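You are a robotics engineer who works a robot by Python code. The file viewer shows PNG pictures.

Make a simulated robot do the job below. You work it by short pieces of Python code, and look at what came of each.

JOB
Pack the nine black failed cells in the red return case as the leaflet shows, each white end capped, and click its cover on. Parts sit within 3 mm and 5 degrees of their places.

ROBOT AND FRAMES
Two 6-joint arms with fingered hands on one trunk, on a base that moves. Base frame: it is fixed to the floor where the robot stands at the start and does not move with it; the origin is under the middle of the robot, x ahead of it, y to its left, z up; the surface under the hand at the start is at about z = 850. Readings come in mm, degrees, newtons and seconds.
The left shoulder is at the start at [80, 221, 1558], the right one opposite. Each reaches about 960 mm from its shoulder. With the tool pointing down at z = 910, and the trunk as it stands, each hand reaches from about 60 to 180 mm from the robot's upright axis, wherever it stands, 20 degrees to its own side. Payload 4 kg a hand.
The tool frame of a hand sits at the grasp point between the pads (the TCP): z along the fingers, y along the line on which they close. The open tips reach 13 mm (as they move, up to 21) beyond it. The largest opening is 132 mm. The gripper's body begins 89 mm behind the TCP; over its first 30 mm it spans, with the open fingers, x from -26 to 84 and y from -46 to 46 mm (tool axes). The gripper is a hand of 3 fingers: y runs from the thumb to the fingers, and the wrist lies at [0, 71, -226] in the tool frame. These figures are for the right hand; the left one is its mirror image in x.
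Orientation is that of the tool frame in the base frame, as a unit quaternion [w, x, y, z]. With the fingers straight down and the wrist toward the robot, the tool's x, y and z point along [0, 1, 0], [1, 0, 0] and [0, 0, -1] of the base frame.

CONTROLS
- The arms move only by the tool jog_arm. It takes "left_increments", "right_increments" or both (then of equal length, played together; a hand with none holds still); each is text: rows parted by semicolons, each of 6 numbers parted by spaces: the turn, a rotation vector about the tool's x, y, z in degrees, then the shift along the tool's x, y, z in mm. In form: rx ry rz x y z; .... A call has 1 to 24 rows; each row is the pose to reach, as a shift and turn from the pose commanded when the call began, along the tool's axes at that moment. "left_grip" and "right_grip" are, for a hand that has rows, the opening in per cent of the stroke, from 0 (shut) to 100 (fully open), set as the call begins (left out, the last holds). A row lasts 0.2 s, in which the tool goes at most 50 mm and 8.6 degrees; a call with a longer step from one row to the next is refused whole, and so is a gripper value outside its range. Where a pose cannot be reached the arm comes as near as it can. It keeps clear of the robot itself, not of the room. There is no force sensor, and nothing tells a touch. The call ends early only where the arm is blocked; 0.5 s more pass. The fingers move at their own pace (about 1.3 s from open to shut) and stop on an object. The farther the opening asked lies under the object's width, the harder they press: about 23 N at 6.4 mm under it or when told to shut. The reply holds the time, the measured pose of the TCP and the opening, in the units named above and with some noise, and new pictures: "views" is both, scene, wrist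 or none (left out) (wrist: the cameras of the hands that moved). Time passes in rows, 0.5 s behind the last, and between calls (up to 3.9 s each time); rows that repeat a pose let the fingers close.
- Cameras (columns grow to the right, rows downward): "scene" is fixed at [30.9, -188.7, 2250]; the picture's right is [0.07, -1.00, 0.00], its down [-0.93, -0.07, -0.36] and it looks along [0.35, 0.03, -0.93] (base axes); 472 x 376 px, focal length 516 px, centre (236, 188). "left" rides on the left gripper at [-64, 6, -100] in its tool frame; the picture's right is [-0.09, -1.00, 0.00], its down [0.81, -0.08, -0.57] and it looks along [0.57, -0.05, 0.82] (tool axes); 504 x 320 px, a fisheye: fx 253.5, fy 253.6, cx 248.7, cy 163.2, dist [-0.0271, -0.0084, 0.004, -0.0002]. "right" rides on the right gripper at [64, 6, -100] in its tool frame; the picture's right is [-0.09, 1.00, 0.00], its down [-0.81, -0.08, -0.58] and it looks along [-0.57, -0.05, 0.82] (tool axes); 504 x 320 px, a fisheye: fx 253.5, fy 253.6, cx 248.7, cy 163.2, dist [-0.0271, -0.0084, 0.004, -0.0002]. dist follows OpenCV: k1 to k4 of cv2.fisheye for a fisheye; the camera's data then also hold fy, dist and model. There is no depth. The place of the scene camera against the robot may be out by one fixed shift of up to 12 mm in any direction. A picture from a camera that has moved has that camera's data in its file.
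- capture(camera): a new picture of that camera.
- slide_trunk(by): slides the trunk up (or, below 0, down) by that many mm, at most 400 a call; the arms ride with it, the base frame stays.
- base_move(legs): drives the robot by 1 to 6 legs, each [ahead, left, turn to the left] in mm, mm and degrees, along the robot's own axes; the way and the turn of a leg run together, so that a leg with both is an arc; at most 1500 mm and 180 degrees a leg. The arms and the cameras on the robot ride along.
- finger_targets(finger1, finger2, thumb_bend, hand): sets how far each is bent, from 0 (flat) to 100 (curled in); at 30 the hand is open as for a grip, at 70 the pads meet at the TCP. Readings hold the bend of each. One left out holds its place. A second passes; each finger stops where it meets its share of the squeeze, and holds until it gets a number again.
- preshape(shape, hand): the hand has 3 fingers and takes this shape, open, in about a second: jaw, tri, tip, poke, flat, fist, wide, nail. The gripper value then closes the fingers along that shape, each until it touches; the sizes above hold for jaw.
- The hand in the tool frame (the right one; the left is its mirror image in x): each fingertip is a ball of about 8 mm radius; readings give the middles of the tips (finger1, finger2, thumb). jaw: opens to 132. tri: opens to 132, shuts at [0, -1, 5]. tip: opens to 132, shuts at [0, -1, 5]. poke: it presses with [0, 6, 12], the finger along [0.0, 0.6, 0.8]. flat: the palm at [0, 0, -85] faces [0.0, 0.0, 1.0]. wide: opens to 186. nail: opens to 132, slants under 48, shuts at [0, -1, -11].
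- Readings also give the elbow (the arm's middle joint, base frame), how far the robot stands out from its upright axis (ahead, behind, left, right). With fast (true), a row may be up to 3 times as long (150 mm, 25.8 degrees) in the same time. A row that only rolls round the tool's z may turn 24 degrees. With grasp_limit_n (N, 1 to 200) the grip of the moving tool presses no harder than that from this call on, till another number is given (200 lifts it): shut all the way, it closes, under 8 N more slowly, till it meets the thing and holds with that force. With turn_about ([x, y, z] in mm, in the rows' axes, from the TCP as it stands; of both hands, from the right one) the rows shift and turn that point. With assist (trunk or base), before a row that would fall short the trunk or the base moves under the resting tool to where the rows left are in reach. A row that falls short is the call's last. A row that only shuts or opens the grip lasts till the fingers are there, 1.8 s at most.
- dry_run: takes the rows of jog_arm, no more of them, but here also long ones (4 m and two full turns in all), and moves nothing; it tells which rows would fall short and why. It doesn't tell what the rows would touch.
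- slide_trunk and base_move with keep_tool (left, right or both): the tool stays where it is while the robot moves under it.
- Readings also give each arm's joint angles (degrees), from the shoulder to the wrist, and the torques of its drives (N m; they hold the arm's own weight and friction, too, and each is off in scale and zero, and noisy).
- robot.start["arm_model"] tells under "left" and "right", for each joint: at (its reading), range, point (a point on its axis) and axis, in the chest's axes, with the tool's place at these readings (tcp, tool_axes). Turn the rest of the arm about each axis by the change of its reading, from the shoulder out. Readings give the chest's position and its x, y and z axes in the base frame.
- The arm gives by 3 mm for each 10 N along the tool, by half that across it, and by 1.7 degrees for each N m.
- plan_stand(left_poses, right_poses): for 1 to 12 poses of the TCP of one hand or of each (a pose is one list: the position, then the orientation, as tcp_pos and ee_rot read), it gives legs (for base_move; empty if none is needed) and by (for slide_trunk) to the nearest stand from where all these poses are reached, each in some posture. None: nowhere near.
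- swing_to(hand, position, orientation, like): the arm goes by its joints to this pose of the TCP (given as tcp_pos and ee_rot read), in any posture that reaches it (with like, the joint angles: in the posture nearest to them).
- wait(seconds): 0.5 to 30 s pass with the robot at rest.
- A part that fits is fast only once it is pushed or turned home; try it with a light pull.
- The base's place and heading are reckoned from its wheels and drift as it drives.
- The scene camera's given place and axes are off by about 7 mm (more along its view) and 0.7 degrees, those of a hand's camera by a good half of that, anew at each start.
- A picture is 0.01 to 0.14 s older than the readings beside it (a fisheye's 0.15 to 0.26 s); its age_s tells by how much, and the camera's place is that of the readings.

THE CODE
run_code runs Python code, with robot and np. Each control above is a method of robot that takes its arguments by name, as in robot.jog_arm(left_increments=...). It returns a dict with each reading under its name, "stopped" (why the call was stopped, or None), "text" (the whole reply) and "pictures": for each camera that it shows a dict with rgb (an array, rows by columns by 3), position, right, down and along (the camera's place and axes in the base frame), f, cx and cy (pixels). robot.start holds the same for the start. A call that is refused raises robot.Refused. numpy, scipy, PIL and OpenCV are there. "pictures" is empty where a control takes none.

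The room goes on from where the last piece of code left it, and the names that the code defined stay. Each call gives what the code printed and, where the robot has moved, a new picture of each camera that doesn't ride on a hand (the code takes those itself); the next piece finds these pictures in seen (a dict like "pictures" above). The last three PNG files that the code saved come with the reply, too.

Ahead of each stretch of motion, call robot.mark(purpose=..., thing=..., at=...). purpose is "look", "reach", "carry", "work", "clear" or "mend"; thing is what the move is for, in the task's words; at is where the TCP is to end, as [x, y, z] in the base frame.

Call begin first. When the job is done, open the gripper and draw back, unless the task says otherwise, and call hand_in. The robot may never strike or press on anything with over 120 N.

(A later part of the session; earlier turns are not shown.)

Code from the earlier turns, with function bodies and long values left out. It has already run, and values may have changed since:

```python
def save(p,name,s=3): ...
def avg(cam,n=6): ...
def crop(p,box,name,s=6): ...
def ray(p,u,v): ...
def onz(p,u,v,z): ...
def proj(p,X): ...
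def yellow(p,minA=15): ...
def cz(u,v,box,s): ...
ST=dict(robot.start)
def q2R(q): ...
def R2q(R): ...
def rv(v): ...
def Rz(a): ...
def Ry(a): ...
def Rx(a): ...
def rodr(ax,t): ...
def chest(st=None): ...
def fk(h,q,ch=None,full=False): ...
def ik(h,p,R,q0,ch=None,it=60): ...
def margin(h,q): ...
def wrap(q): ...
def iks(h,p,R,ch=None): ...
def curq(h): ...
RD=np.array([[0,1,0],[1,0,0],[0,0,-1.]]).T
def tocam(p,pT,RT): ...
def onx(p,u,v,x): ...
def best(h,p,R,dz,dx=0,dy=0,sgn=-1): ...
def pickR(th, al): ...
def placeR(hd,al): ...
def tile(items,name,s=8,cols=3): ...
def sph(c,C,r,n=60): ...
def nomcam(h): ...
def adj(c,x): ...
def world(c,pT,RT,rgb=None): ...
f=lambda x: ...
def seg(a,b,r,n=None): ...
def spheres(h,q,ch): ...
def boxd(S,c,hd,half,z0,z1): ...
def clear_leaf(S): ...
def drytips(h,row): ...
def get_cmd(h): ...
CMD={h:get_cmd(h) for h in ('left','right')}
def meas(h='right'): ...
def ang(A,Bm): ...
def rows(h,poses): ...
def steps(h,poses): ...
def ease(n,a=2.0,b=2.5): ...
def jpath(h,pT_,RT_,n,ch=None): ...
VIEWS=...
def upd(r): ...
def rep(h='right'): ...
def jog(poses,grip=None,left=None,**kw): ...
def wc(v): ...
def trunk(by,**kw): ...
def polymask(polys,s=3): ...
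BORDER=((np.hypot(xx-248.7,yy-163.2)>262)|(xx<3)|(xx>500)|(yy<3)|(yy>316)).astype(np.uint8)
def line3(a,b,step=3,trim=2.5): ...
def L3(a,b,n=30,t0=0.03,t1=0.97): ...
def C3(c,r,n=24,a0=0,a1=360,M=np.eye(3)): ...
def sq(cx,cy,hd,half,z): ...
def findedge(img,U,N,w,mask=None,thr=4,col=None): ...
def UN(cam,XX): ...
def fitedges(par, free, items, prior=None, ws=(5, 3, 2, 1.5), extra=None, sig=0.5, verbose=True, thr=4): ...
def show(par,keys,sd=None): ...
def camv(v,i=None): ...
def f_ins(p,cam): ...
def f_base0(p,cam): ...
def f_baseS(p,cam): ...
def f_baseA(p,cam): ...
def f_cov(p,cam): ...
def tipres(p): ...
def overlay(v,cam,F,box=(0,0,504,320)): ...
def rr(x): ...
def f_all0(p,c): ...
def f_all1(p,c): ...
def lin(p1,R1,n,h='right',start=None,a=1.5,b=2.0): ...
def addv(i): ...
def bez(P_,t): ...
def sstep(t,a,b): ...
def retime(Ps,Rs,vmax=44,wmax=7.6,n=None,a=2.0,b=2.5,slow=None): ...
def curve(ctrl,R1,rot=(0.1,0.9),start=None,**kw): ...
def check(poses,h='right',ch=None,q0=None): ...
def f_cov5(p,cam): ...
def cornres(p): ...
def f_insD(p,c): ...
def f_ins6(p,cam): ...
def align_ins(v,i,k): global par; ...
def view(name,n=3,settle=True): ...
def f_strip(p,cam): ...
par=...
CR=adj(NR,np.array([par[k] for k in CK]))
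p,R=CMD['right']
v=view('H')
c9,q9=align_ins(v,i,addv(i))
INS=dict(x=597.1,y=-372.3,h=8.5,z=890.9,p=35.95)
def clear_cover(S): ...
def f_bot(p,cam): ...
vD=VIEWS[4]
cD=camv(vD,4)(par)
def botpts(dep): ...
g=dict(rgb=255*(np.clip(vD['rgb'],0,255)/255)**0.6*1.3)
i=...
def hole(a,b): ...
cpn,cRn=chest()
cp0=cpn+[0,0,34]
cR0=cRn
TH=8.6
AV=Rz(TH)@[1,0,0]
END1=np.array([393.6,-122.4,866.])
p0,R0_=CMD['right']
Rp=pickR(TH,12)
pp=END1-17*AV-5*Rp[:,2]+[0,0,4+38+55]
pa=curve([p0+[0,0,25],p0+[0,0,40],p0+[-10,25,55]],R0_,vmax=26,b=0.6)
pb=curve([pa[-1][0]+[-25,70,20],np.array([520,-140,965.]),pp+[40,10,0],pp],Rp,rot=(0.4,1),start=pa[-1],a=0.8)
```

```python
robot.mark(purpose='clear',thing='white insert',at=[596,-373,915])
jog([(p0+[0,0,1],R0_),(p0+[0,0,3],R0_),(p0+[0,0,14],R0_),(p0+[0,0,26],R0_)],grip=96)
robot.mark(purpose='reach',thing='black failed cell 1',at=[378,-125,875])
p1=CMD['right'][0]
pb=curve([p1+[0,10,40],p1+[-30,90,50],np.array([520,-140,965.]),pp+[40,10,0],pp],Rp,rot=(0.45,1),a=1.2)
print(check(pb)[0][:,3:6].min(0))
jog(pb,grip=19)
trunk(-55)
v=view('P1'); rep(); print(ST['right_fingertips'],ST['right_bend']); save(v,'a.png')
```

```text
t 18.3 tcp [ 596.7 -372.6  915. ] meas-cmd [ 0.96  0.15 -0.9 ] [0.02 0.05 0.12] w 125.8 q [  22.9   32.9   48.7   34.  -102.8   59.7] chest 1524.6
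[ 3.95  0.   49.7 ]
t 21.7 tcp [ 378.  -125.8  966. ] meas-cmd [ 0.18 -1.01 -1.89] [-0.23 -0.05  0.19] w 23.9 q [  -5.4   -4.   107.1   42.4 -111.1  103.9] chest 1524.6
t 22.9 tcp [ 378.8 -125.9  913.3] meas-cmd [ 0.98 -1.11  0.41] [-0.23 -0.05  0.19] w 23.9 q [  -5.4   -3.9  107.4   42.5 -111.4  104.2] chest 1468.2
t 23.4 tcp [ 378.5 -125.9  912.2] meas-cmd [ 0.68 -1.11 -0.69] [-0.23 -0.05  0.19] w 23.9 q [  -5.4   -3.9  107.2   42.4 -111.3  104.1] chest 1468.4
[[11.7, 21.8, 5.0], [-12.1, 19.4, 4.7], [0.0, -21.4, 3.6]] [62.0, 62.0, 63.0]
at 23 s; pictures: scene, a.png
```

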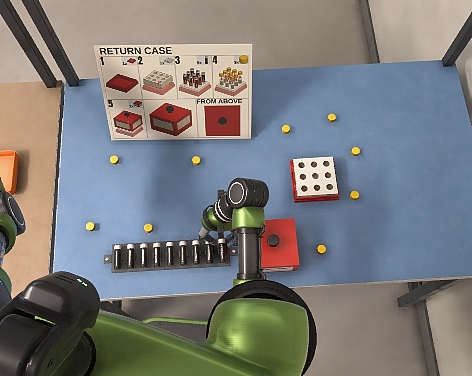

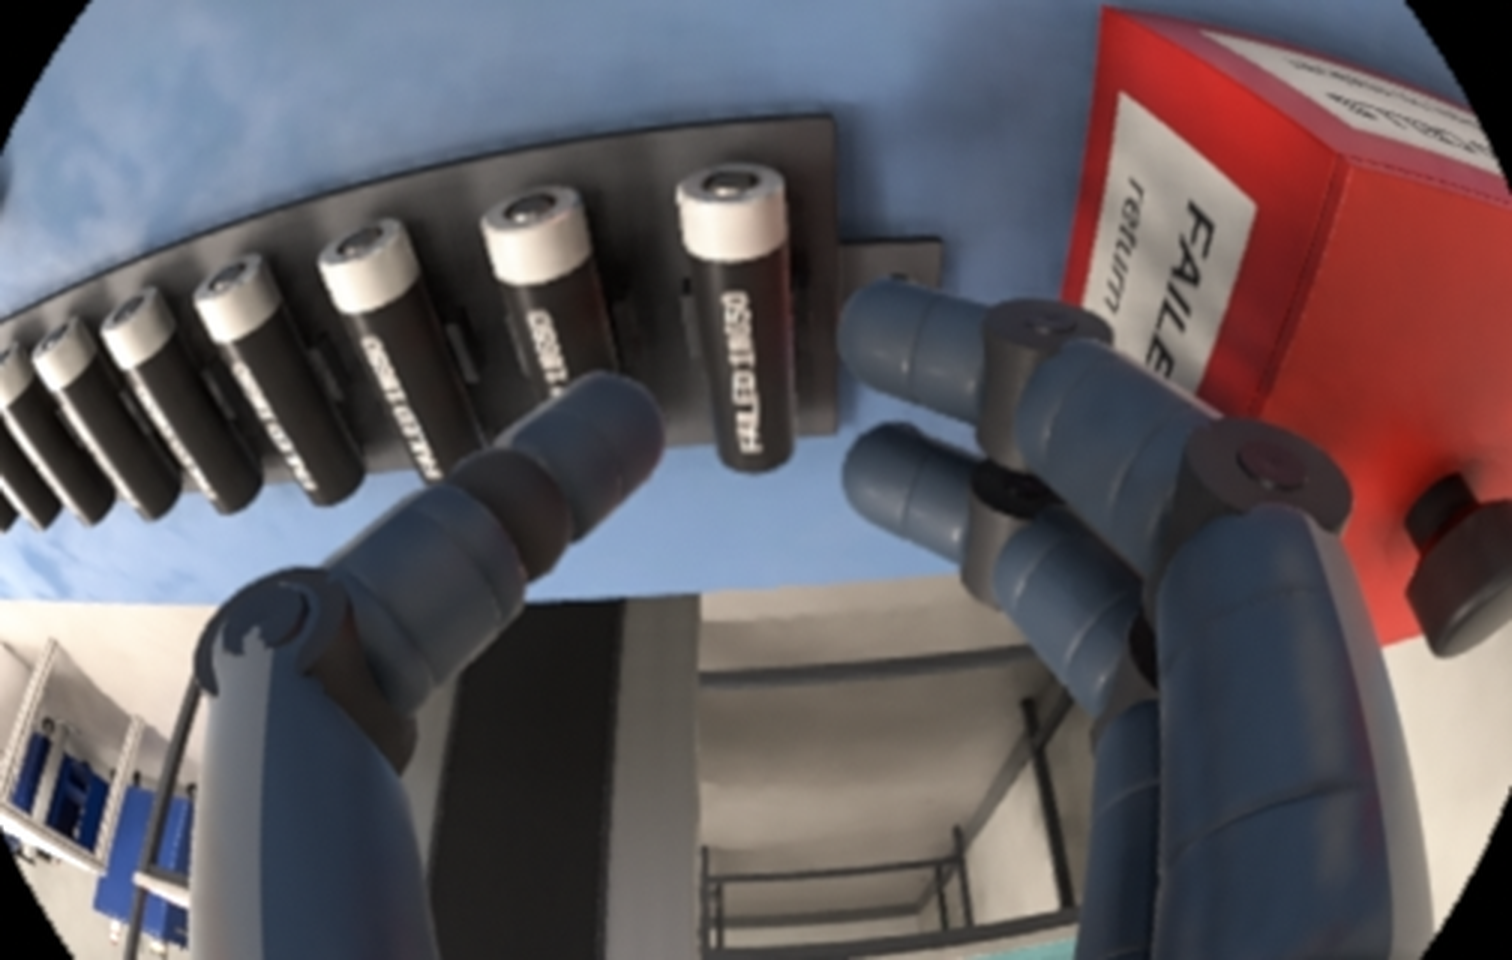

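```python
vP=v; cW=wc(v)
for nm,uv,x in [('f1 tip',(887,327),12),('f2 tip',(885,468),-12),('th tip',(614,422),0),('f1 dist',(1047,323),20.5),('f2 dist',(1012,486),-3.5),('f1 mid',(1268,460),22),('th mid',(262,620),10),('th dist',(513,515),0)]:
    print(nm,onx(CR,*cz(*uv,(0,0),3),x))
def cylsil(cam,E,a,r,s0,s1,n=10):
    # silhouette lines of a cylinder with axis E+s*a
    d=cam['position']-E; d=d-a*(d@a); L=np.linalg.norm(d); d/=L; e=np.cross(a,d)
    c=r/L; s=np.sqrt(1-c*c); out=[]
    for sg in (1,-1):
        o=r*(c*d+sg*s*e); out.append(L3(E+s0*a+o,E+s1*a+o,n,0,1))
    return out
def axM(cam,E,a):
    d=cam['position']-E; d=d-a*(d@a); d/=np.linalg.norm(d); return np.c_[d,np.cross(a,d),a]
def f_cell(cam,E,a,p,parts='seb'):
    M=axM(cam,E,a); F=[]
    if 's' in parts: F+=cylsil(cam,E,a,p['rw'],-1.5,-p['lb']+1.5,6)
    if 'e' in parts: F.append(C3(E,p['rw'],14,100,260,M))
    if 'b' in parts: F.append(C3(E-p['lb']*a,p['rw'],12,-65,65,M))
    if 'f' in parts: F.append(C3(E,p['rw'],12,-65,65,M))
    if 'z' in parts: F.append(C3(E-p['L']*a,p['rb'],12,-70,70,M))
    if 'k' in parts: F+=cylsil(cam,E,a,p['rb'],-p['L']+2,-p['L']+14,6)
    return F
def f_rack(p,cam):
    a=Rz(p['th'])@[1,0,0]; b=Rz(p['th'])@[0,1,0]; F=[]
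    for k in range(5):
        E=np.array([p['ex'],p['ey'],p['ez']])+k*p['rp']*b+p['da%d'%k]*a+p['db%d'%k]*b
        F+=f_cell(cam,E,a,p,'seb'+('z' if k in (0,3,4) else ''))
    return F
CP=dict(ex=393.6,ey=-122.4,ez=866,th=8.6,rp=36,rw=9.1,rb=9.05,lb=11,L=65)
for k in range(5): CP['da%d'%k]=0; CP['db%d'%k]=0
MP=BORDER.copy()
pr={}; 
for k in range(5): pr['da%d'%k]=(0,.4); pr['db%d'%k]=(0,.2)
pr['rp']=(36,0.1)
CP,info,sd=fitedges(CP,['ex','ey'],[(v['rgb'],MP,lambda p:cW,f_rack)],{},ws=(7,4))
CP,info,sd=fitedges(CP,[k for k in CP if k!='rb'],[(v['rgb'],MP,lambda p:cW,f_rack)],pr,ws=(4,2.5,1.5)); show(CP,CP.keys(),sd)
g=dict(rgb=255*(np.clip(v['rgb'],0,255)/255)**0.7)
tile([(g,(55,35,325,180),[info[0]['U'],np.vstack([proj(CR,sph(CR,C,8,40)) for C in v['tips']])])],'a.png',5,1)
```

```text
f1 tip [12.   19.21  4.98]
f2 tip [-12.    19.19   5.84]
th tip [  0.   -20.77   5.59]
f1 dist [ 20.5   34.68 -14.68]
f2 dist [ -3.5   33.36 -12.64]
f1 mid [ 22.    44.79 -46.02]
th mid [ 10.   -50.47 -44.66]
th dist [  0.   -31.14 -15.76]
edges [(226, 0.55)]
edges [(225, 0.12)]
ex 394.35(0.33), ey -121.91(0.17), ez 866.70(0.42), th 8.23(0.13), rp 36.01(0.10), rw 9.30(0.05), rb 9.05, lb 10.27(0.10), L 63.24(0.28), da0 0.19(0.25), db0 0.03(0.16), da1 0.06(0.21), db1 -0.01(0.13), da2 0.02(0.20), db2 -0.05(0.12), da3 -0.10(0.21), db3 -0.01(0.14), da4 -0.17(0.25), db4 0.04(0.17)
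at 23 s; pictures: a.png
```

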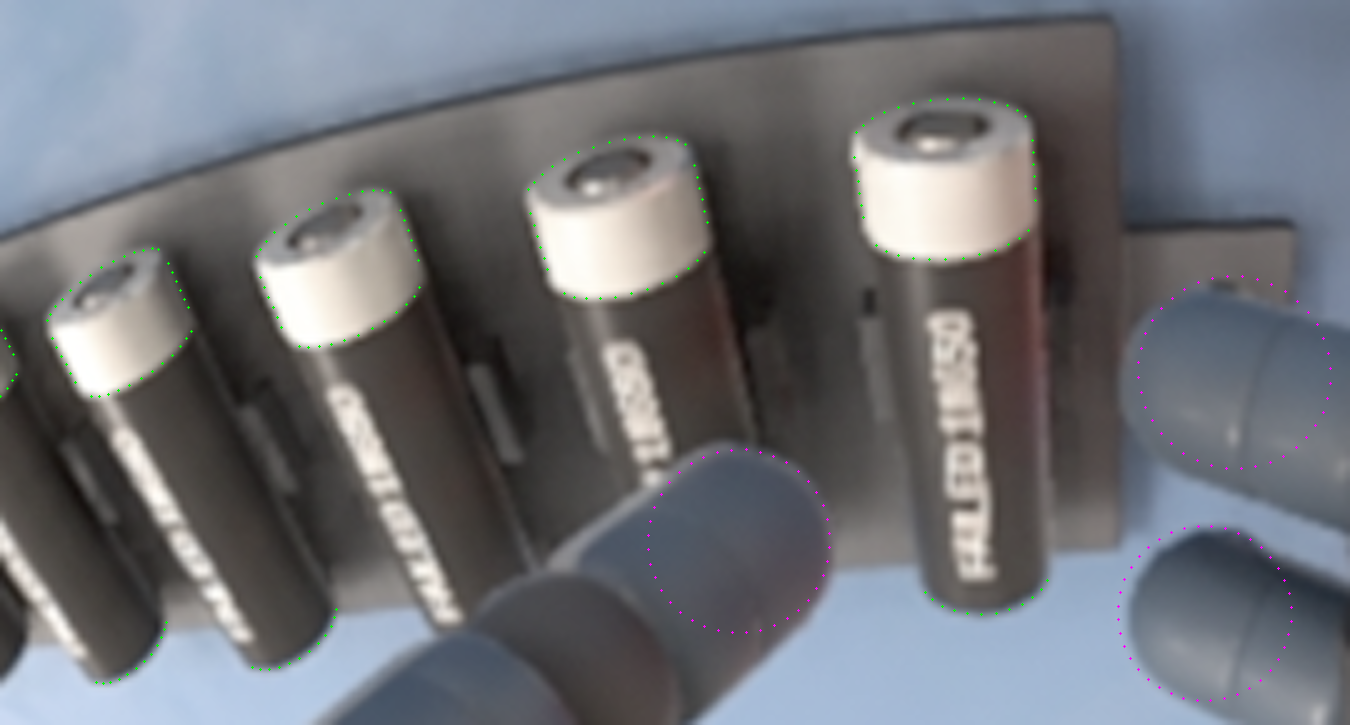

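```python
def rel(v,p,R): return v['cmd'][0]+(np.array(p)-v['pT']), R@v['RT'].T@v['cmd'][1]
AL=11; RO=4
def graspR(th): return Rz(th)@Rx(RO)@Ry(AL)@Rz(-90)@RD
THUMB=np.array([0,-20.8,5.3])
def grasp_pose(E,th,s=16.5,l=18.4,h=5.0):
    R=graspR(th); T=E+Rz(th)@[-s,l,h]
    return T-R@THUMB,R
E1=np.array([CP['ex'],CP['ey'],CP['ez']])+Rz(CP['th'])@[CP['da0'],CP['db0'],0]
pg,Rg=rel(vP,*grasp_pose(E1,CP['th']))
print(pg,pg-CMD['right'][0])
path=curve([pg+[0,0,22],pg+[0,0,12],pg],Rg,rot=(0,0.6),vmax=14,a=1,b=2.5)
print(check(path)[0])
jog(path)
v=view('G1'); rep(); print(ST['right_joint torques'],ST['right_fingertips']); save(v,'a.png')
```

```text
[ 378.91 -125.65  876.13] [  1.09  -0.86 -36.76]
[[ 378.19 -125.08  907.31    4.42    0.     22.94  267.9    60.21]
 [ 378.7  -125.48  896.28    5.8     0.     14.68  263.13   47.76]
 [ 378.89 -125.63  885.1     7.09    0.     10.87  258.24   36.11]
 [ 378.91 -125.65  878.37    7.88    0.     10.62  255.38   29.38]
 [ 378.91 -125.65  876.13    8.14    0.01   10.62  254.48   27.14]]
t 24.7 tcp [ 379.  -126.5  876.1] meas-cmd [ 0.09 -0.85 -0.03] [ 0.12 -0.03 -0.05] w 23.9 q [  -2.2   -4.6  101.1   45.3 -107.    97.6] chest 1468.4
t 25.2 tcp [ 379.1 -126.5  876. ] meas-cmd [ 0.19 -0.85 -0.13] [ 0.13 -0.14 -0.06] w 23.9 q [  -2.3   -4.6  101.    45.2 -106.9   97.6] chest 1468.4
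[-0.92, 10.25, -2.22, 6.18, 0.78, -0.3, -0.11] [[11.7, 21.8, 5.0], [-12.1, 19.4, 4.7], [0.0, -21.4, 3.6]]
at 25 s; pictures: scene, a.png
```

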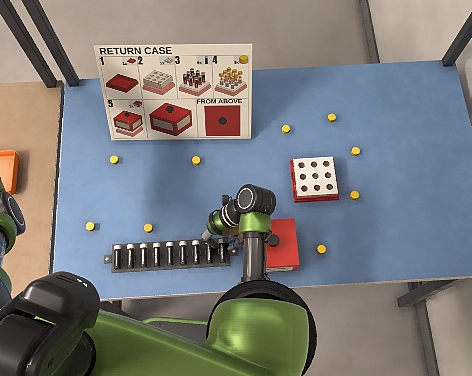

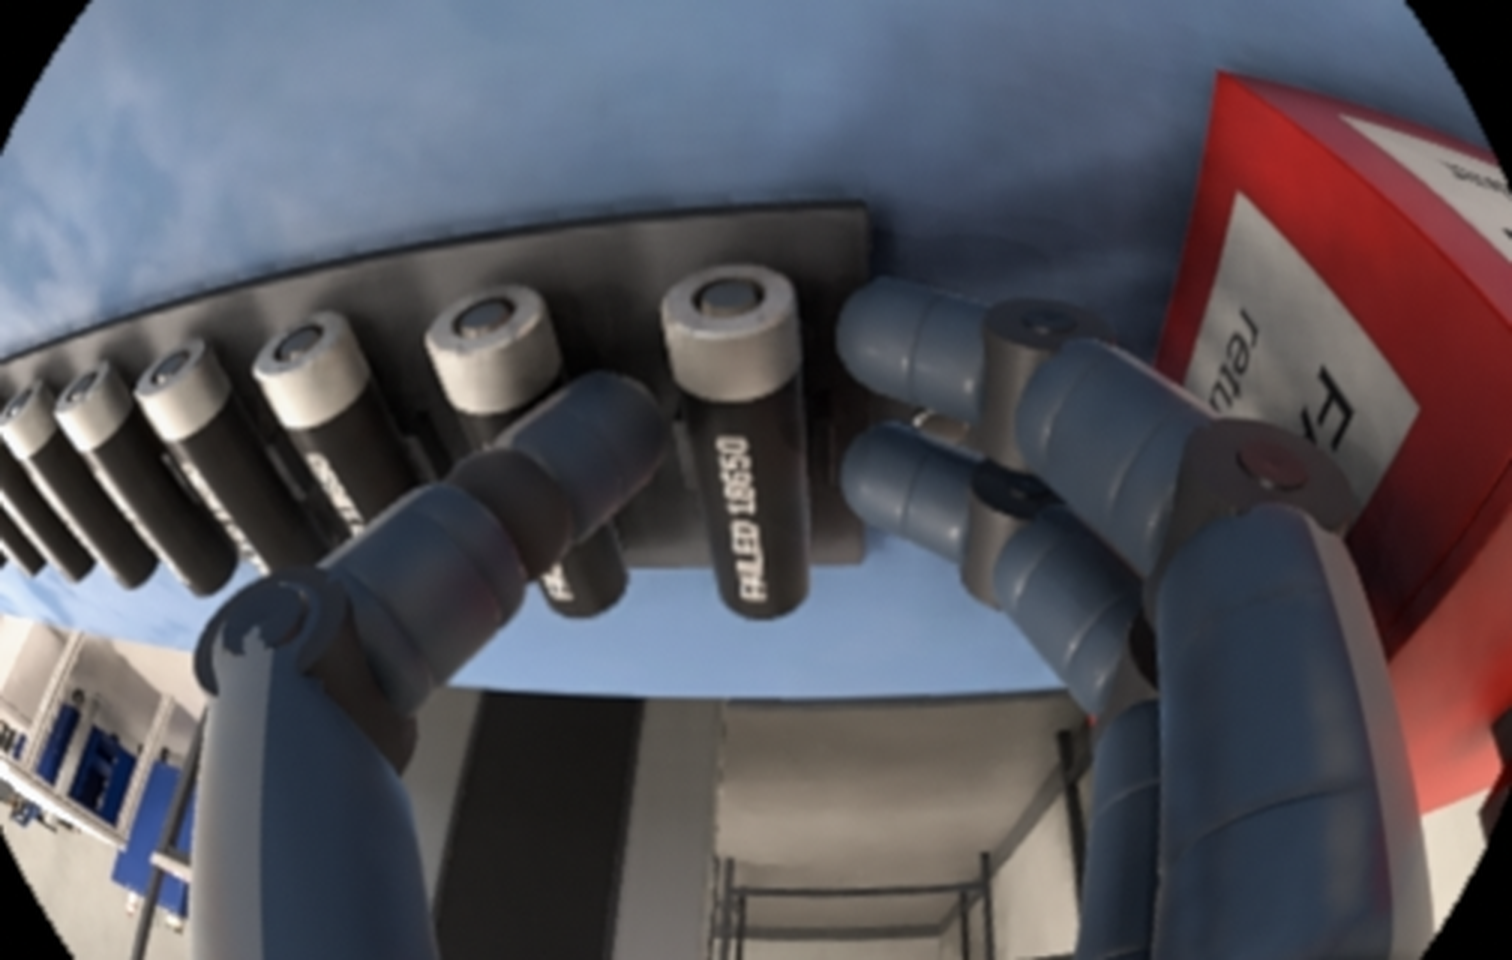

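```python
vG=v; cG=wc(vG)
def f_rack2(p,cam):
    a=Rz(p['th'])@[1,0,0]; b=Rz(p['th'])@[0,1,0]; F=[]
    for k in range(5):
        E=np.array([p['ex'],p['ey'],p['ez']])+k*p['rp']*b+p['da%d'%k]*a+p['db%d'%k]*b
        F+=f_cell(cam,E,a,p,('se' if k==1 else 'seb')+('zk' if k in (0,) else '')+('z' if k in (1,4) else ''))
    return F
C2,info,sd=fitedges(CP,['ex','ey','ez','th','L','rb'],[(vG['rgb'],MP,lambda p:cG,f_rack2)],{},ws=(4,2.5,1.5)); show(C2,['ex','ey','ez','th','L','rb'],sd)
E=np.array([C2['ex'],C2['ey'],C2['ez']])
for t in ([0,-20.8,5.3],[12,19.2,5.3],[-12,19.2,5.3]): print(Rz(-C2['th'])@(vG['pT']+vG['RT']@t-E))
r=jog([CMD['right']],grip=0); print(ST['right_fingertips'],ST['right_bend'])
v=view('H1',settle=False); save(v,'a.png')
```

```text
edges [(220, 0.14)]
ex 394.24(0.08), ey -121.55(0.05), ez 866.99(0.08), th 8.25(0.04), L 63.45(0.19), rb 8.74(0.09)
[-16.6   18.41   5.4 ]
[ -4.99 -21.35   0.11]
[-28.56 -21.59   4.63]
t 26.4 tcp [ 379.6 -126.5  878.5] meas-cmd [ 0.69 -0.85  2.37] [ 0.01 -0.15 -0.04] w 10.3 q [  -2.2   -4.5  101.5   45.3 -107.3   97.8] chest 1468.6
[[11.3, 11.9, 4.4], [-11.8, 10.8, 4.9], [0.2, -9.5, 1.2]] [69.0, 70.0, 68.0]
at 26 s; pictures: scene, a.png
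```

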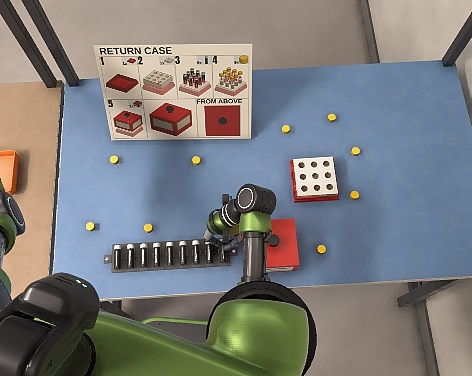

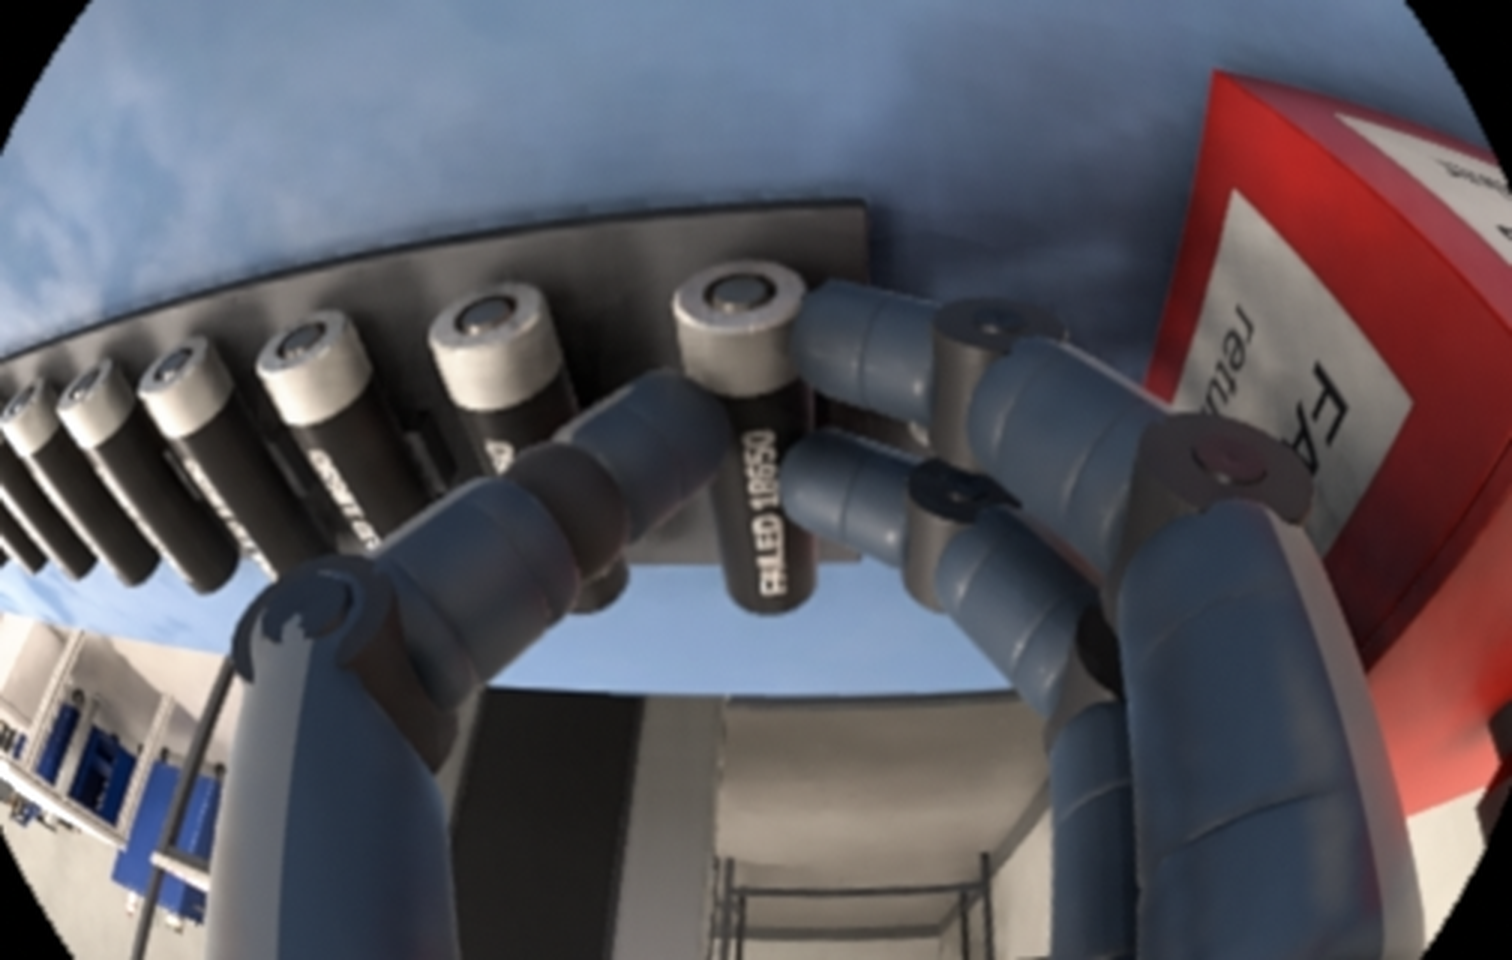

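```python
vH=v; cH=wc(vH)
for nm,uv,x in [('f1 tip',(833,329),12),('f2 tip',(824,470),-12),('th tip',(688,415),0),('f1 dist',(995,320),20.5),('f2 dist',(958,488),-3.5),('f1 mid',(1225,455),22),('th mid',(310,603),10)]:
    t=onx(CR,*cz(*uv,(0,0),3),x); print(nm,t,Rz(-C2['th'])@(vH['pT']+vH['RT']@t-E))
def f_others(p,cam):
    a=Rz(p['th'])@[1,0,0]; b=Rz(p['th'])@[0,1,0]; F=[]
    for k in range(1,5):
        E_=np.array([p['ex'],p['ey'],p['ez']])+k*p['rp']*b+p['da%d'%k]*a+p['db%d'%k]*b
        F+=f_cell(cam,E_,a,p,'seb')
    return F
C3_,info,sd=fitedges(C2,['ex','ey','ez'],[(vH['rgb'],MP,lambda p:cH,f_others)],{},ws=(4,2.5,1.5)); show(C3_,['ex','ey','ez'],sd)
print(ST['right_joint torques'])
g=dict(rgb=255*(np.clip(vH['rgb'],0,255)/255)**0.55); g0=dict(rgb=255*(np.clip(vG['rgb'],0,255)/255)**0.55)
tile([(g0,(180,75,330,215),None),(g,(180,75,330,215),None)],'a.png',5,2)
```

```text
f1 tip [12.   11.78  5.39] [ -4.48 -14.03   3.11]
f2 tip [-12.     9.76   6.5 ] [-28.25 -12.17   6.68]
th tip [ 0.   -9.71  5.74] [-16.24   7.31   6.61]
f1 dist [ 20.5   28.7  -13.45] [  7.35 -32.2   18.71]
f2 dist [ -3.5   26.01 -12.17] [-16.45 -29.66  22.18]
f1 mid [ 22.    40.62 -44.84] [ 14.68 -46.37  48.3 ]
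th mid [ 10.   -44.97 -42.12] [ 2.74 39.07 54.2 ]
edges [(146, 0.11)]
ex 394.40(0.10), ey -121.37(0.10), ez 868.14(0.12)
[-1.19, 7.84, -2.64, 4.09, 0.39, 0.07, -0.26]
at 26 s; pictures: a.png
```

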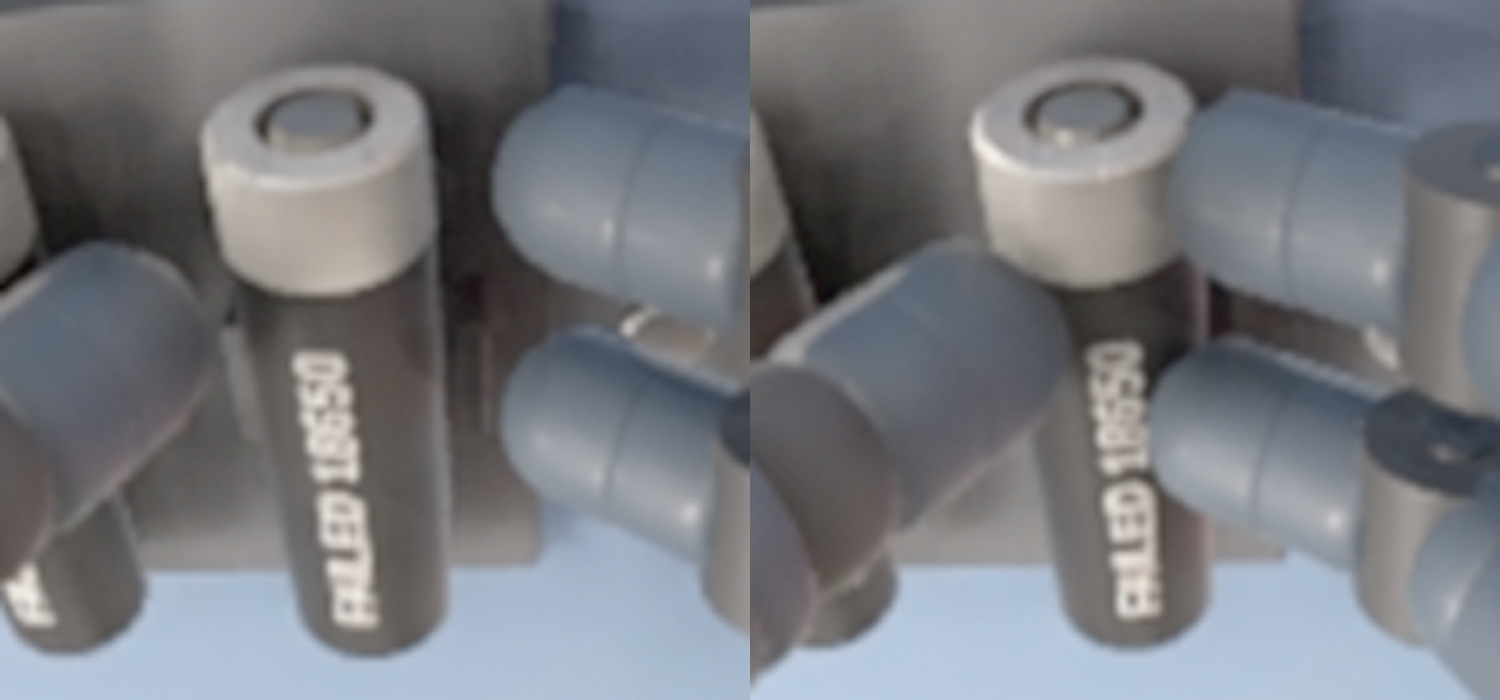

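```python
robot.mark(purpose='mend',thing='black failed cell 1, grip it deeper',at=[379,-126,872])
p,R=CMD['right']
jog([(p,R),(p+[0,0,-2],R),(p+[0,0,-4],R)],grip=18.5)
v=view('G1b'); rep(); print(ST['right_joint torques'],ST['right_fingertips'])
vG=v; cG=wc(v)
C3_,info,sd=fitedges(C2,['ex','ey','ez'],[(v['rgb'],MP,lambda p:cG,f_others)],{},ws=(4,2.5,1.5)); show(C3_,['ex','ey','ez'],sd)
g=dict(rgb=255*(np.clip(v['rgb'],0,255)/255)**0.55)
tile([(g0,(180,75,330,215),None),(g,(180,75,330,215),None)],'a.png',5,2)
```

```text
t 28.0 tcp [ 379.8 -125.2  873.1] meas-cmd [0.89 0.45 0.97] [ 0.12 -0.03 -0.05] w 23.7 q [  -2.2   -4.6  100.3   45.1 -106.5   97. ] chest 1469.2
t 28.5 tcp [ 379.5 -125.2  872.9] meas-cmd [0.59 0.45 0.77] [ 0.01 -0.04 -0.04] w 24.5 q [  -2.2   -4.6  100.3   45.1 -106.4   97. ] chest 1469.2
[-1.26, 9.67, -2.09, 5.49, 0.84, -0.24, -0.07] [[11.4, 19.5, 6.0], [-11.9, 20.5, 4.9], [0.6, -20.6, 4.5]]
edges [(145, 0.12)]
ex 394.11(0.10), ey -119.93(0.10), ez 867.86(0.12)
at 29 s; pictures: scene, a.png
```

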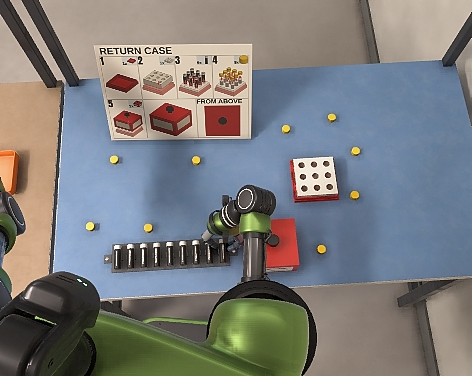

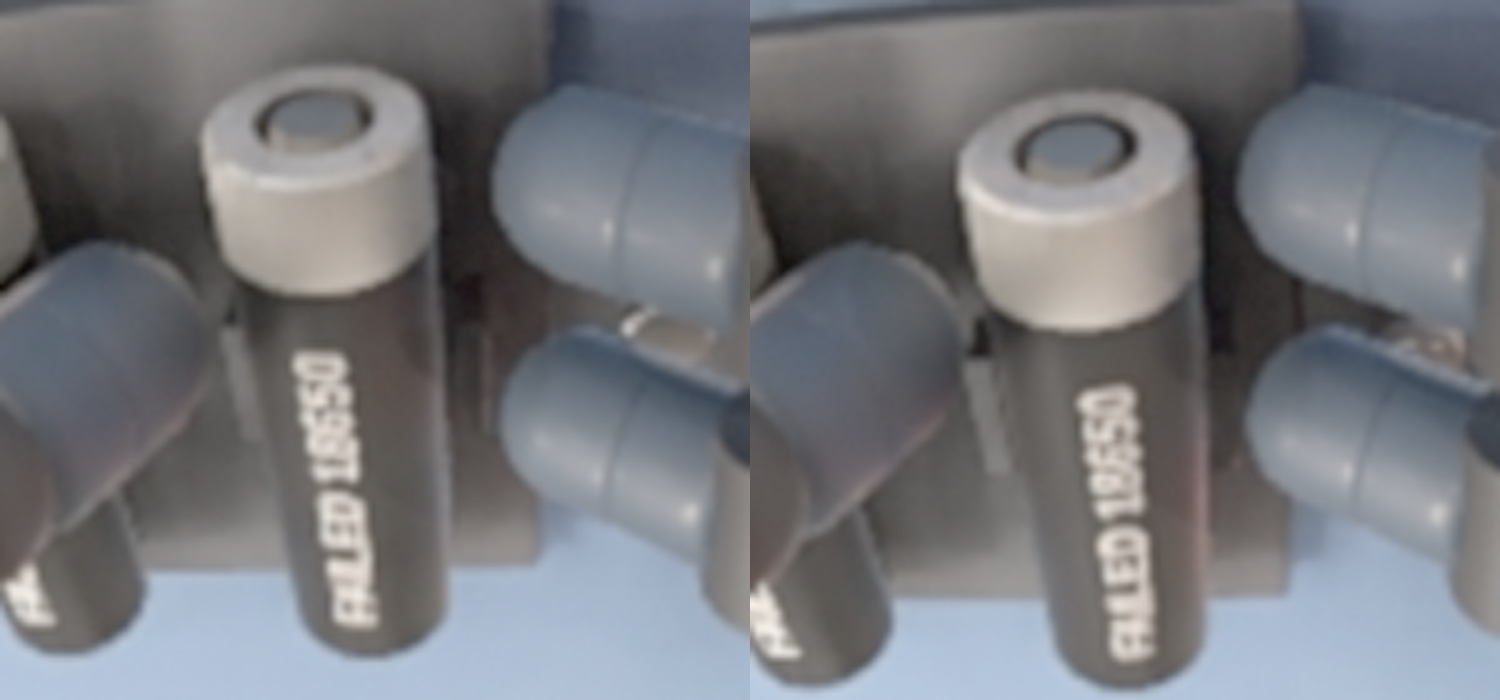

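```python
r=jog([CMD['right']],grip=0,grasp_limit_n=10); print(ST['right_fingertips'],ST['right_bend'],ST['right_joint torques'])
v=view('H1b',settle=False)
g=dict(rgb=255*(np.clip(v['rgb'],0,255)/255)**0.55); g0=dict(rgb=255*(np.clip(vG['rgb'],0,255)/255)**0.55)
tile([(g0,(180,75,330,215),None),(g,(180,75,330,215),None)],'a.png',5,2)
```

```text
t 29.8 tcp [ 379.5 -125.3  873.5] meas-cmd [0.59 0.35 1.37] [-0.13  0.07 -0.14] w 15.5 q [  -2.3   -4.6  100.4   45.  -106.5   97.2] chest 1469.2
[[11.8, 18.9, 6.8], [-11.8, 13.1, 4.9], [-0.9, -16.1, 4.0]] [63.0, 67.0, 66.0] [-1.3, 9.51, -2.33, 5.35, 0.85, -0.27, -0.16]
at 30 s; pictures: scene, a.png
```

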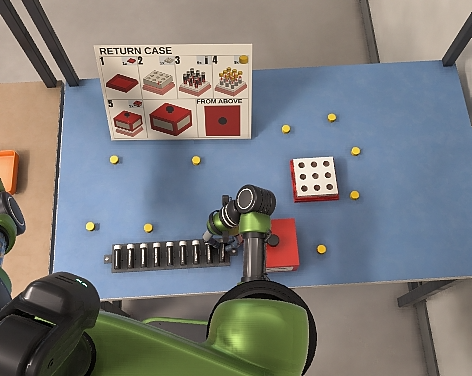

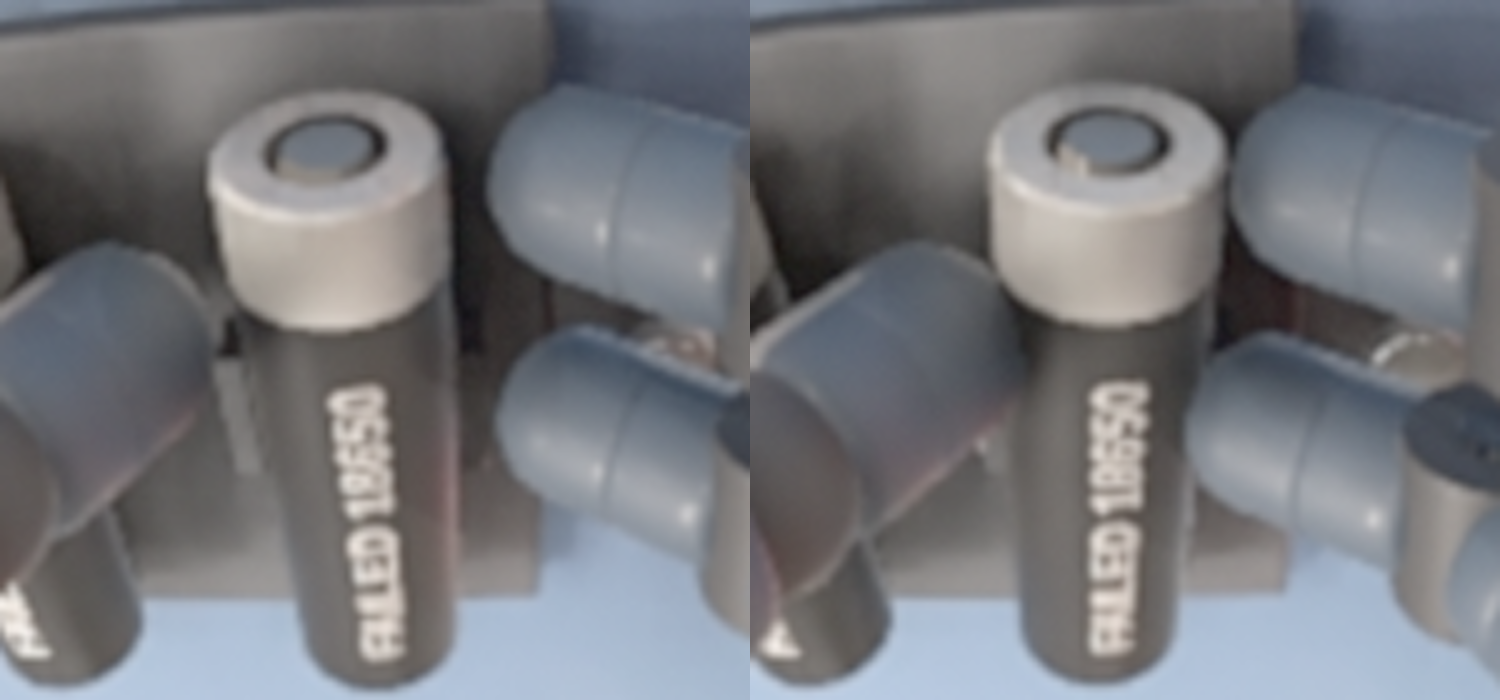

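```python
robot.mark(purpose='carry',thing='black failed cell 1',at=[627,-333,915])
p,R=CMD['right']
jog([(p+[0,0,2],R),(p+[0,0,4],R),(p+[0,0,9],R),(p+[0,0,18],R),(p+[0,0,24],R)])
v=view('L1'); rep(); print(ST['right_fingertips'],ST['right_bend'],ST['right_joint torques'])
g0=g; g=dict(rgb=255*(np.clip(v['rgb'],0,255)/255)**0.55)
tile([(g0,(180,75,330,215),None),(g,(180,75,330,215),None)],'a.png',5,2)
```

```text
t 31.4 tcp [ 379.2 -125.9  895.2] meas-cmd [ 0.29 -0.25 -0.93] [-0.01 -0.03 -0.15] w 0.1 q [  -2.3   -4.5  104.1   46.  -109.1   99.9] chest 1469.2
t 31.9 tcp [ 379.3 -126.2  894.9] meas-cmd [ 0.39 -0.55 -1.23] [-0.01 -0.03 -0.15] w 0.1 q [  -2.2   -4.5  104.    46.  -109.1   99.9] chest 1469.2
[[12.4, 5.6, 3.8], [-11.8, 4.2, 4.9], [-0.1, -4.3, 3.1]] [71.0, 72.0, 70.0] [-0.35, 10.0, -2.14, 6.24, 0.71, -0.3, -0.12]
at 32 s; pictures: scene, a.png
```

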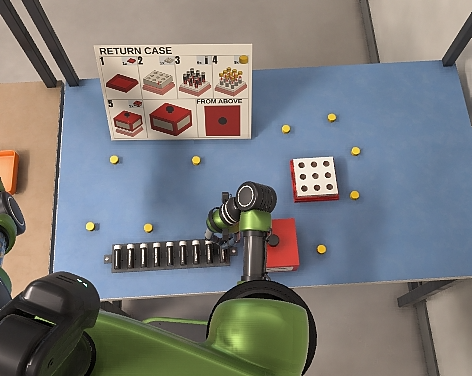

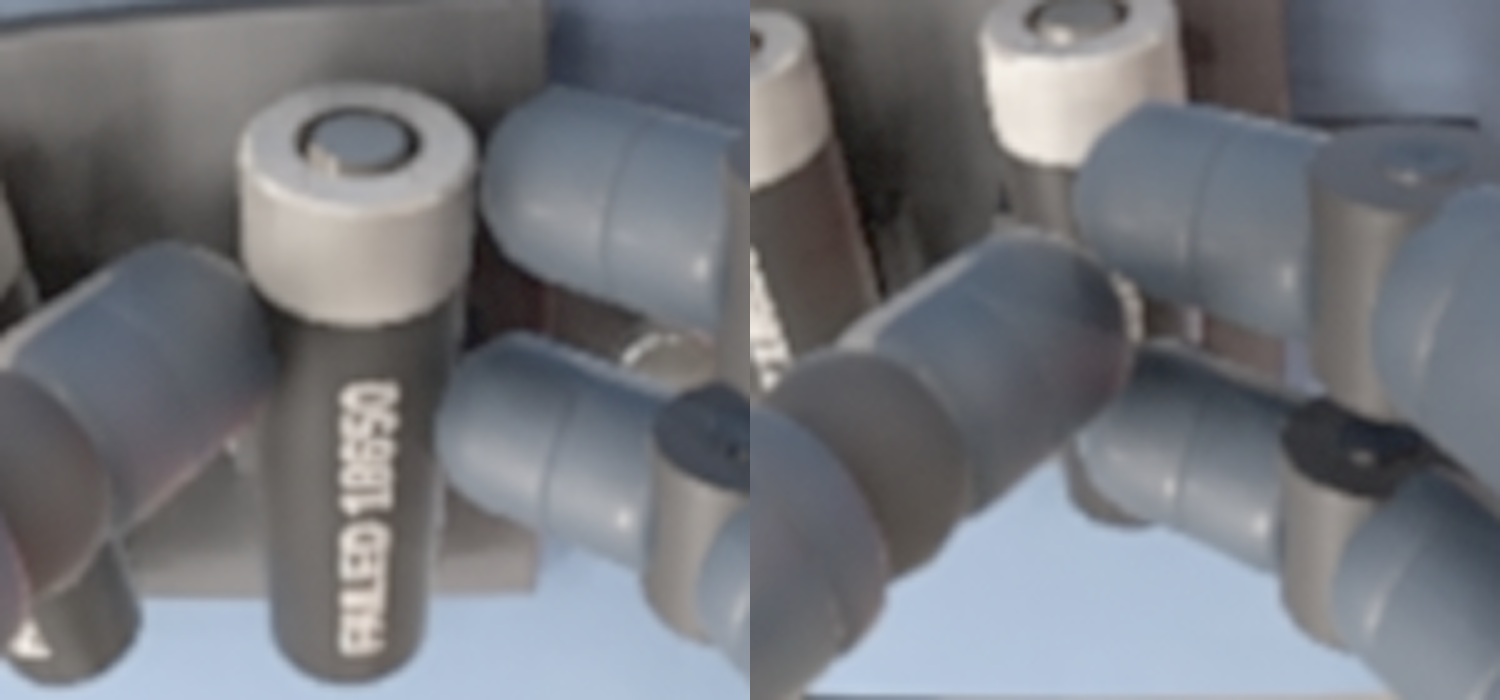

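```python
vGb=[x for x in VIEWS if x['name']=='G1b'][0]
def enh(v,gam=0.5,k=1.0): return dict(rgb=255*k*(np.clip(v['rgb'],0,255)/255)**gam)
def enh2(v,lo=10,hi=110): return dict(rgb=255*np.clip((v['rgb']-lo)/(hi-lo),0,1)**0.8)
tile([(enh2(vP),(95,80,280,145),None),(enh2(vGb),(95,115,280,180),None)],'a.png',8,1)
```

```text
at 32 s; pictures: a.png
```

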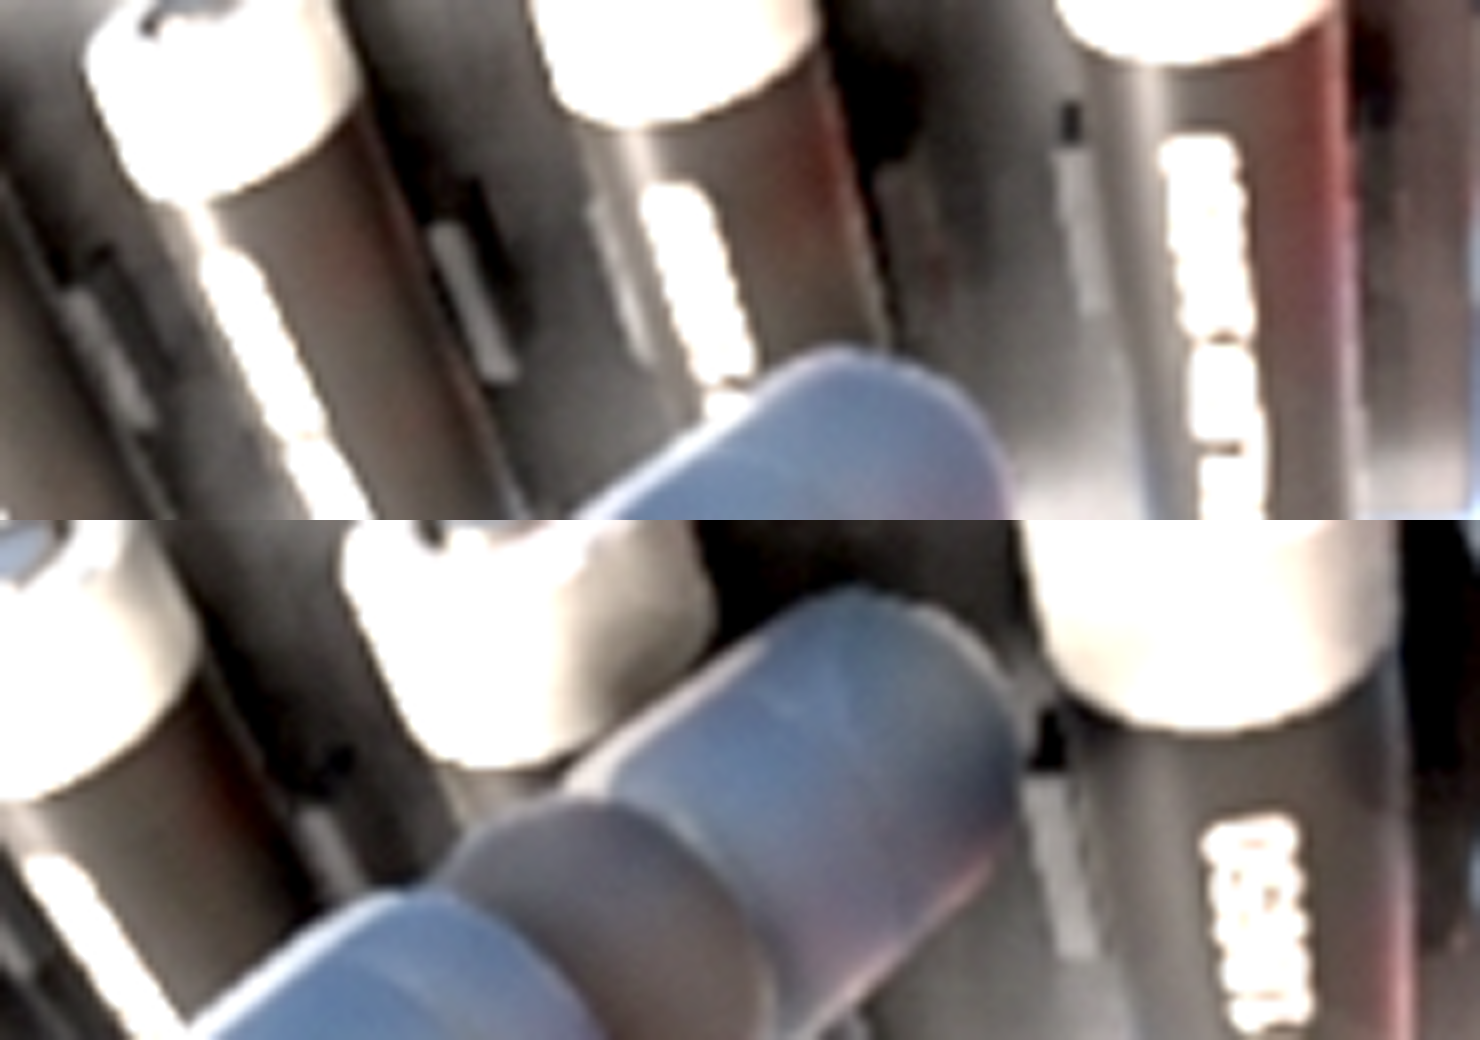

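```python
cP=wc(vP); EP=np.array([CP['ex'],CP['ey'],CP['ez']]); Mq=Rz(-CP['th'])
cGb=wc(vGb); EG=np.array([394.11,-119.93,867.86])
for h in (-6,-5,-4,-3):
    print(h,'P c3R',[ (Mq@(onz(cP,*cz(*uv,(95,80),8),EP[2]+h)-EP))[:2]-[0,72] for uv in [(430,228),(458,218),(488,385),(520,375)]],'c1L',[ (Mq@(onz(cP,*cz(*uv,(95,80),8),EP[2]+h)-EP))[:2] for uv in [(1055,150),(1088,148),(1078,318),(1108,312)]])
    print('   G c1L',[ (Mq@(onz(cGb,*cz(uv[0],uv[1]-520,(95,115),8),EG[2]+h)-EG))[:2] for uv in [(1025,775),(1063,772),(1060,957),(1098,950)]])
print('foot',Mq@(onz(cP,*cz(1072,98,(95,80),8),EP[2]-9.15)-EP),Mq@(onz(cP,*cz(478,172,(95,80),8),EP[2]-9.15)-EP)-[0,72,0],Mq@(onz(cGb,*cz(1048,708-520,(95,115),8),EG[2]-9.15)-EG))
```

```text
-6 P c3R [array([-26.27,  -8.85]), array([-25.73, -11.56]), array([-42.86,  -8.61]), array([-42.22, -11.84])] c1L [array([-26.19,  12.23]), array([-26.28,   9.75]), array([-42.3,  12.5]), array([-41.96,  10.05])]
   G c1L [array([-26.86,  12.33]), array([-26.72,   9.95]), array([-43.45,  12.7 ]), array([-42.82,  10.05])]
-5 P c3R [array([-25.63,  -9.38]), array([-25.09, -12.06]), array([-42.1 ,  -9.14]), array([-41.46, -12.34])] c1L [array([-25.55,  12.1 ]), array([-25.64,   9.64]), array([-41.54,  12.37]), array([-41.19,   9.94])]
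   G c1L [array([-25.94,  12.05]), array([-25.8,   9.7]), array([-42.33,  12.42]), array([-41.72,   9.79])]
-4 P c3R [array([-24.99,  -9.9 ]), array([-24.46, -12.57]), array([-41.33,  -9.67]), array([-40.69, -12.84])] c1L [array([-24.91,  11.97]), array([-25.  ,   9.53]), array([-40.78,  12.24]), array([-40.43,   9.83])]
   G c1L [array([-25.01,  11.77]), array([-24.87,   9.45]), array([-41.22,  12.13]), array([-40.61,   9.53])]
-3 P c3R [array([-24.35, -10.43]), array([-23.82, -13.07]), array([-40.56, -10.19]), array([-39.93, -13.34])] c1L [array([-24.27,  11.84]), array([-24.36,   9.42]), array([-40.01,  12.11]), array([-39.67,   9.72])]
   G c1L [array([-24.08,  11.49]), array([-23.95,   9.19]), array([-40.11,  11.85]), array([-39.5 ,   9.28])]
foot [-23.64  10.75  -9.15] [-23.64 -13.1   -9.15] [-24.28  10.89  -9.15]
at 32 s; pictures: none, as the robot has not moved
```

```python
robot.mark(purpose='mend',thing='black failed cell 1, grip it anew',at=[379,-126,872])
jog([CMD['right']],grip=16.3)
v=view('P1c',settle=False); c=wc(v); print(ST['right_fingertips'])
def f_two(p,cam):
    F=[]
    for k in (0,1):
        a=Rz(p['t%d'%k])@[1,0,0]
        F+=f_cell(cam,np.array([p['x%d'%k],p['y%d'%k],p['ez']]),a,p,'sebzk' if k==0 else 'seb')
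    for k in (2,3,4):
        a=Rz(p['th'])@[1,0,0]; b=Rz(p['th'])@[0,1,0]
        F+=f_cell(cam,np.array([p['ex'],p['ey'],p['ez']])+k*36*b,a,p,'seb')
    return F
C4=dict(C2,x0=394.3,y0=-121.5,t0=8.25,x1=389.1,y1=-85.9,t1=8.25)
C4,info,sd=fitedges(C4,['ex','ey','ez','th','x0','y0','t0','x1','y1','t1'],[(v['rgb'],MP,lambda p:c,f_two)],{'t1':(8.25,2)},ws=(6,4,2.5,1.5)); show(C4,['ex','ey','ez','th','x0','y0','t0','x1','y1','t1'],sd)
print([onx(CR,*cz(*uv,(55,35),5),0) for uv in [(757,532),(617,646)]])
tile([(enh(v,.6),(100,55,330,200),info[0]['U'])],'a.png',6,1)
```

```text
t 32.9 tcp [ 379.2 -126.2  894.8] meas-cmd [ 0.29 -0.55 -1.33] [-0.01 -0.03 -0.15] w 21.7 q [  -2.2   -4.5  104.    46.  -109.1   99.9] chest 1469.2
[[11.9, 17.8, 5.4], [-11.8, 17.6, 5.5], [0.2, -19.0, 4.3]]
edges [(211, 0.13)]
ex 394.05(0.25), ey -121.40(0.16), ez 867.10(0.17), th 8.28(0.11), x0 394.38(0.13), y0 -120.97(0.07), t0 8.96(0.13), x1 388.83(0.13), y1 -85.53(0.13), t1 7.81(0.95)
[array([  0.  , -19.9 ,   4.86]), array([  0.  , -29.19, -11.07])]
at 33 s; pictures: scene, a.png
```

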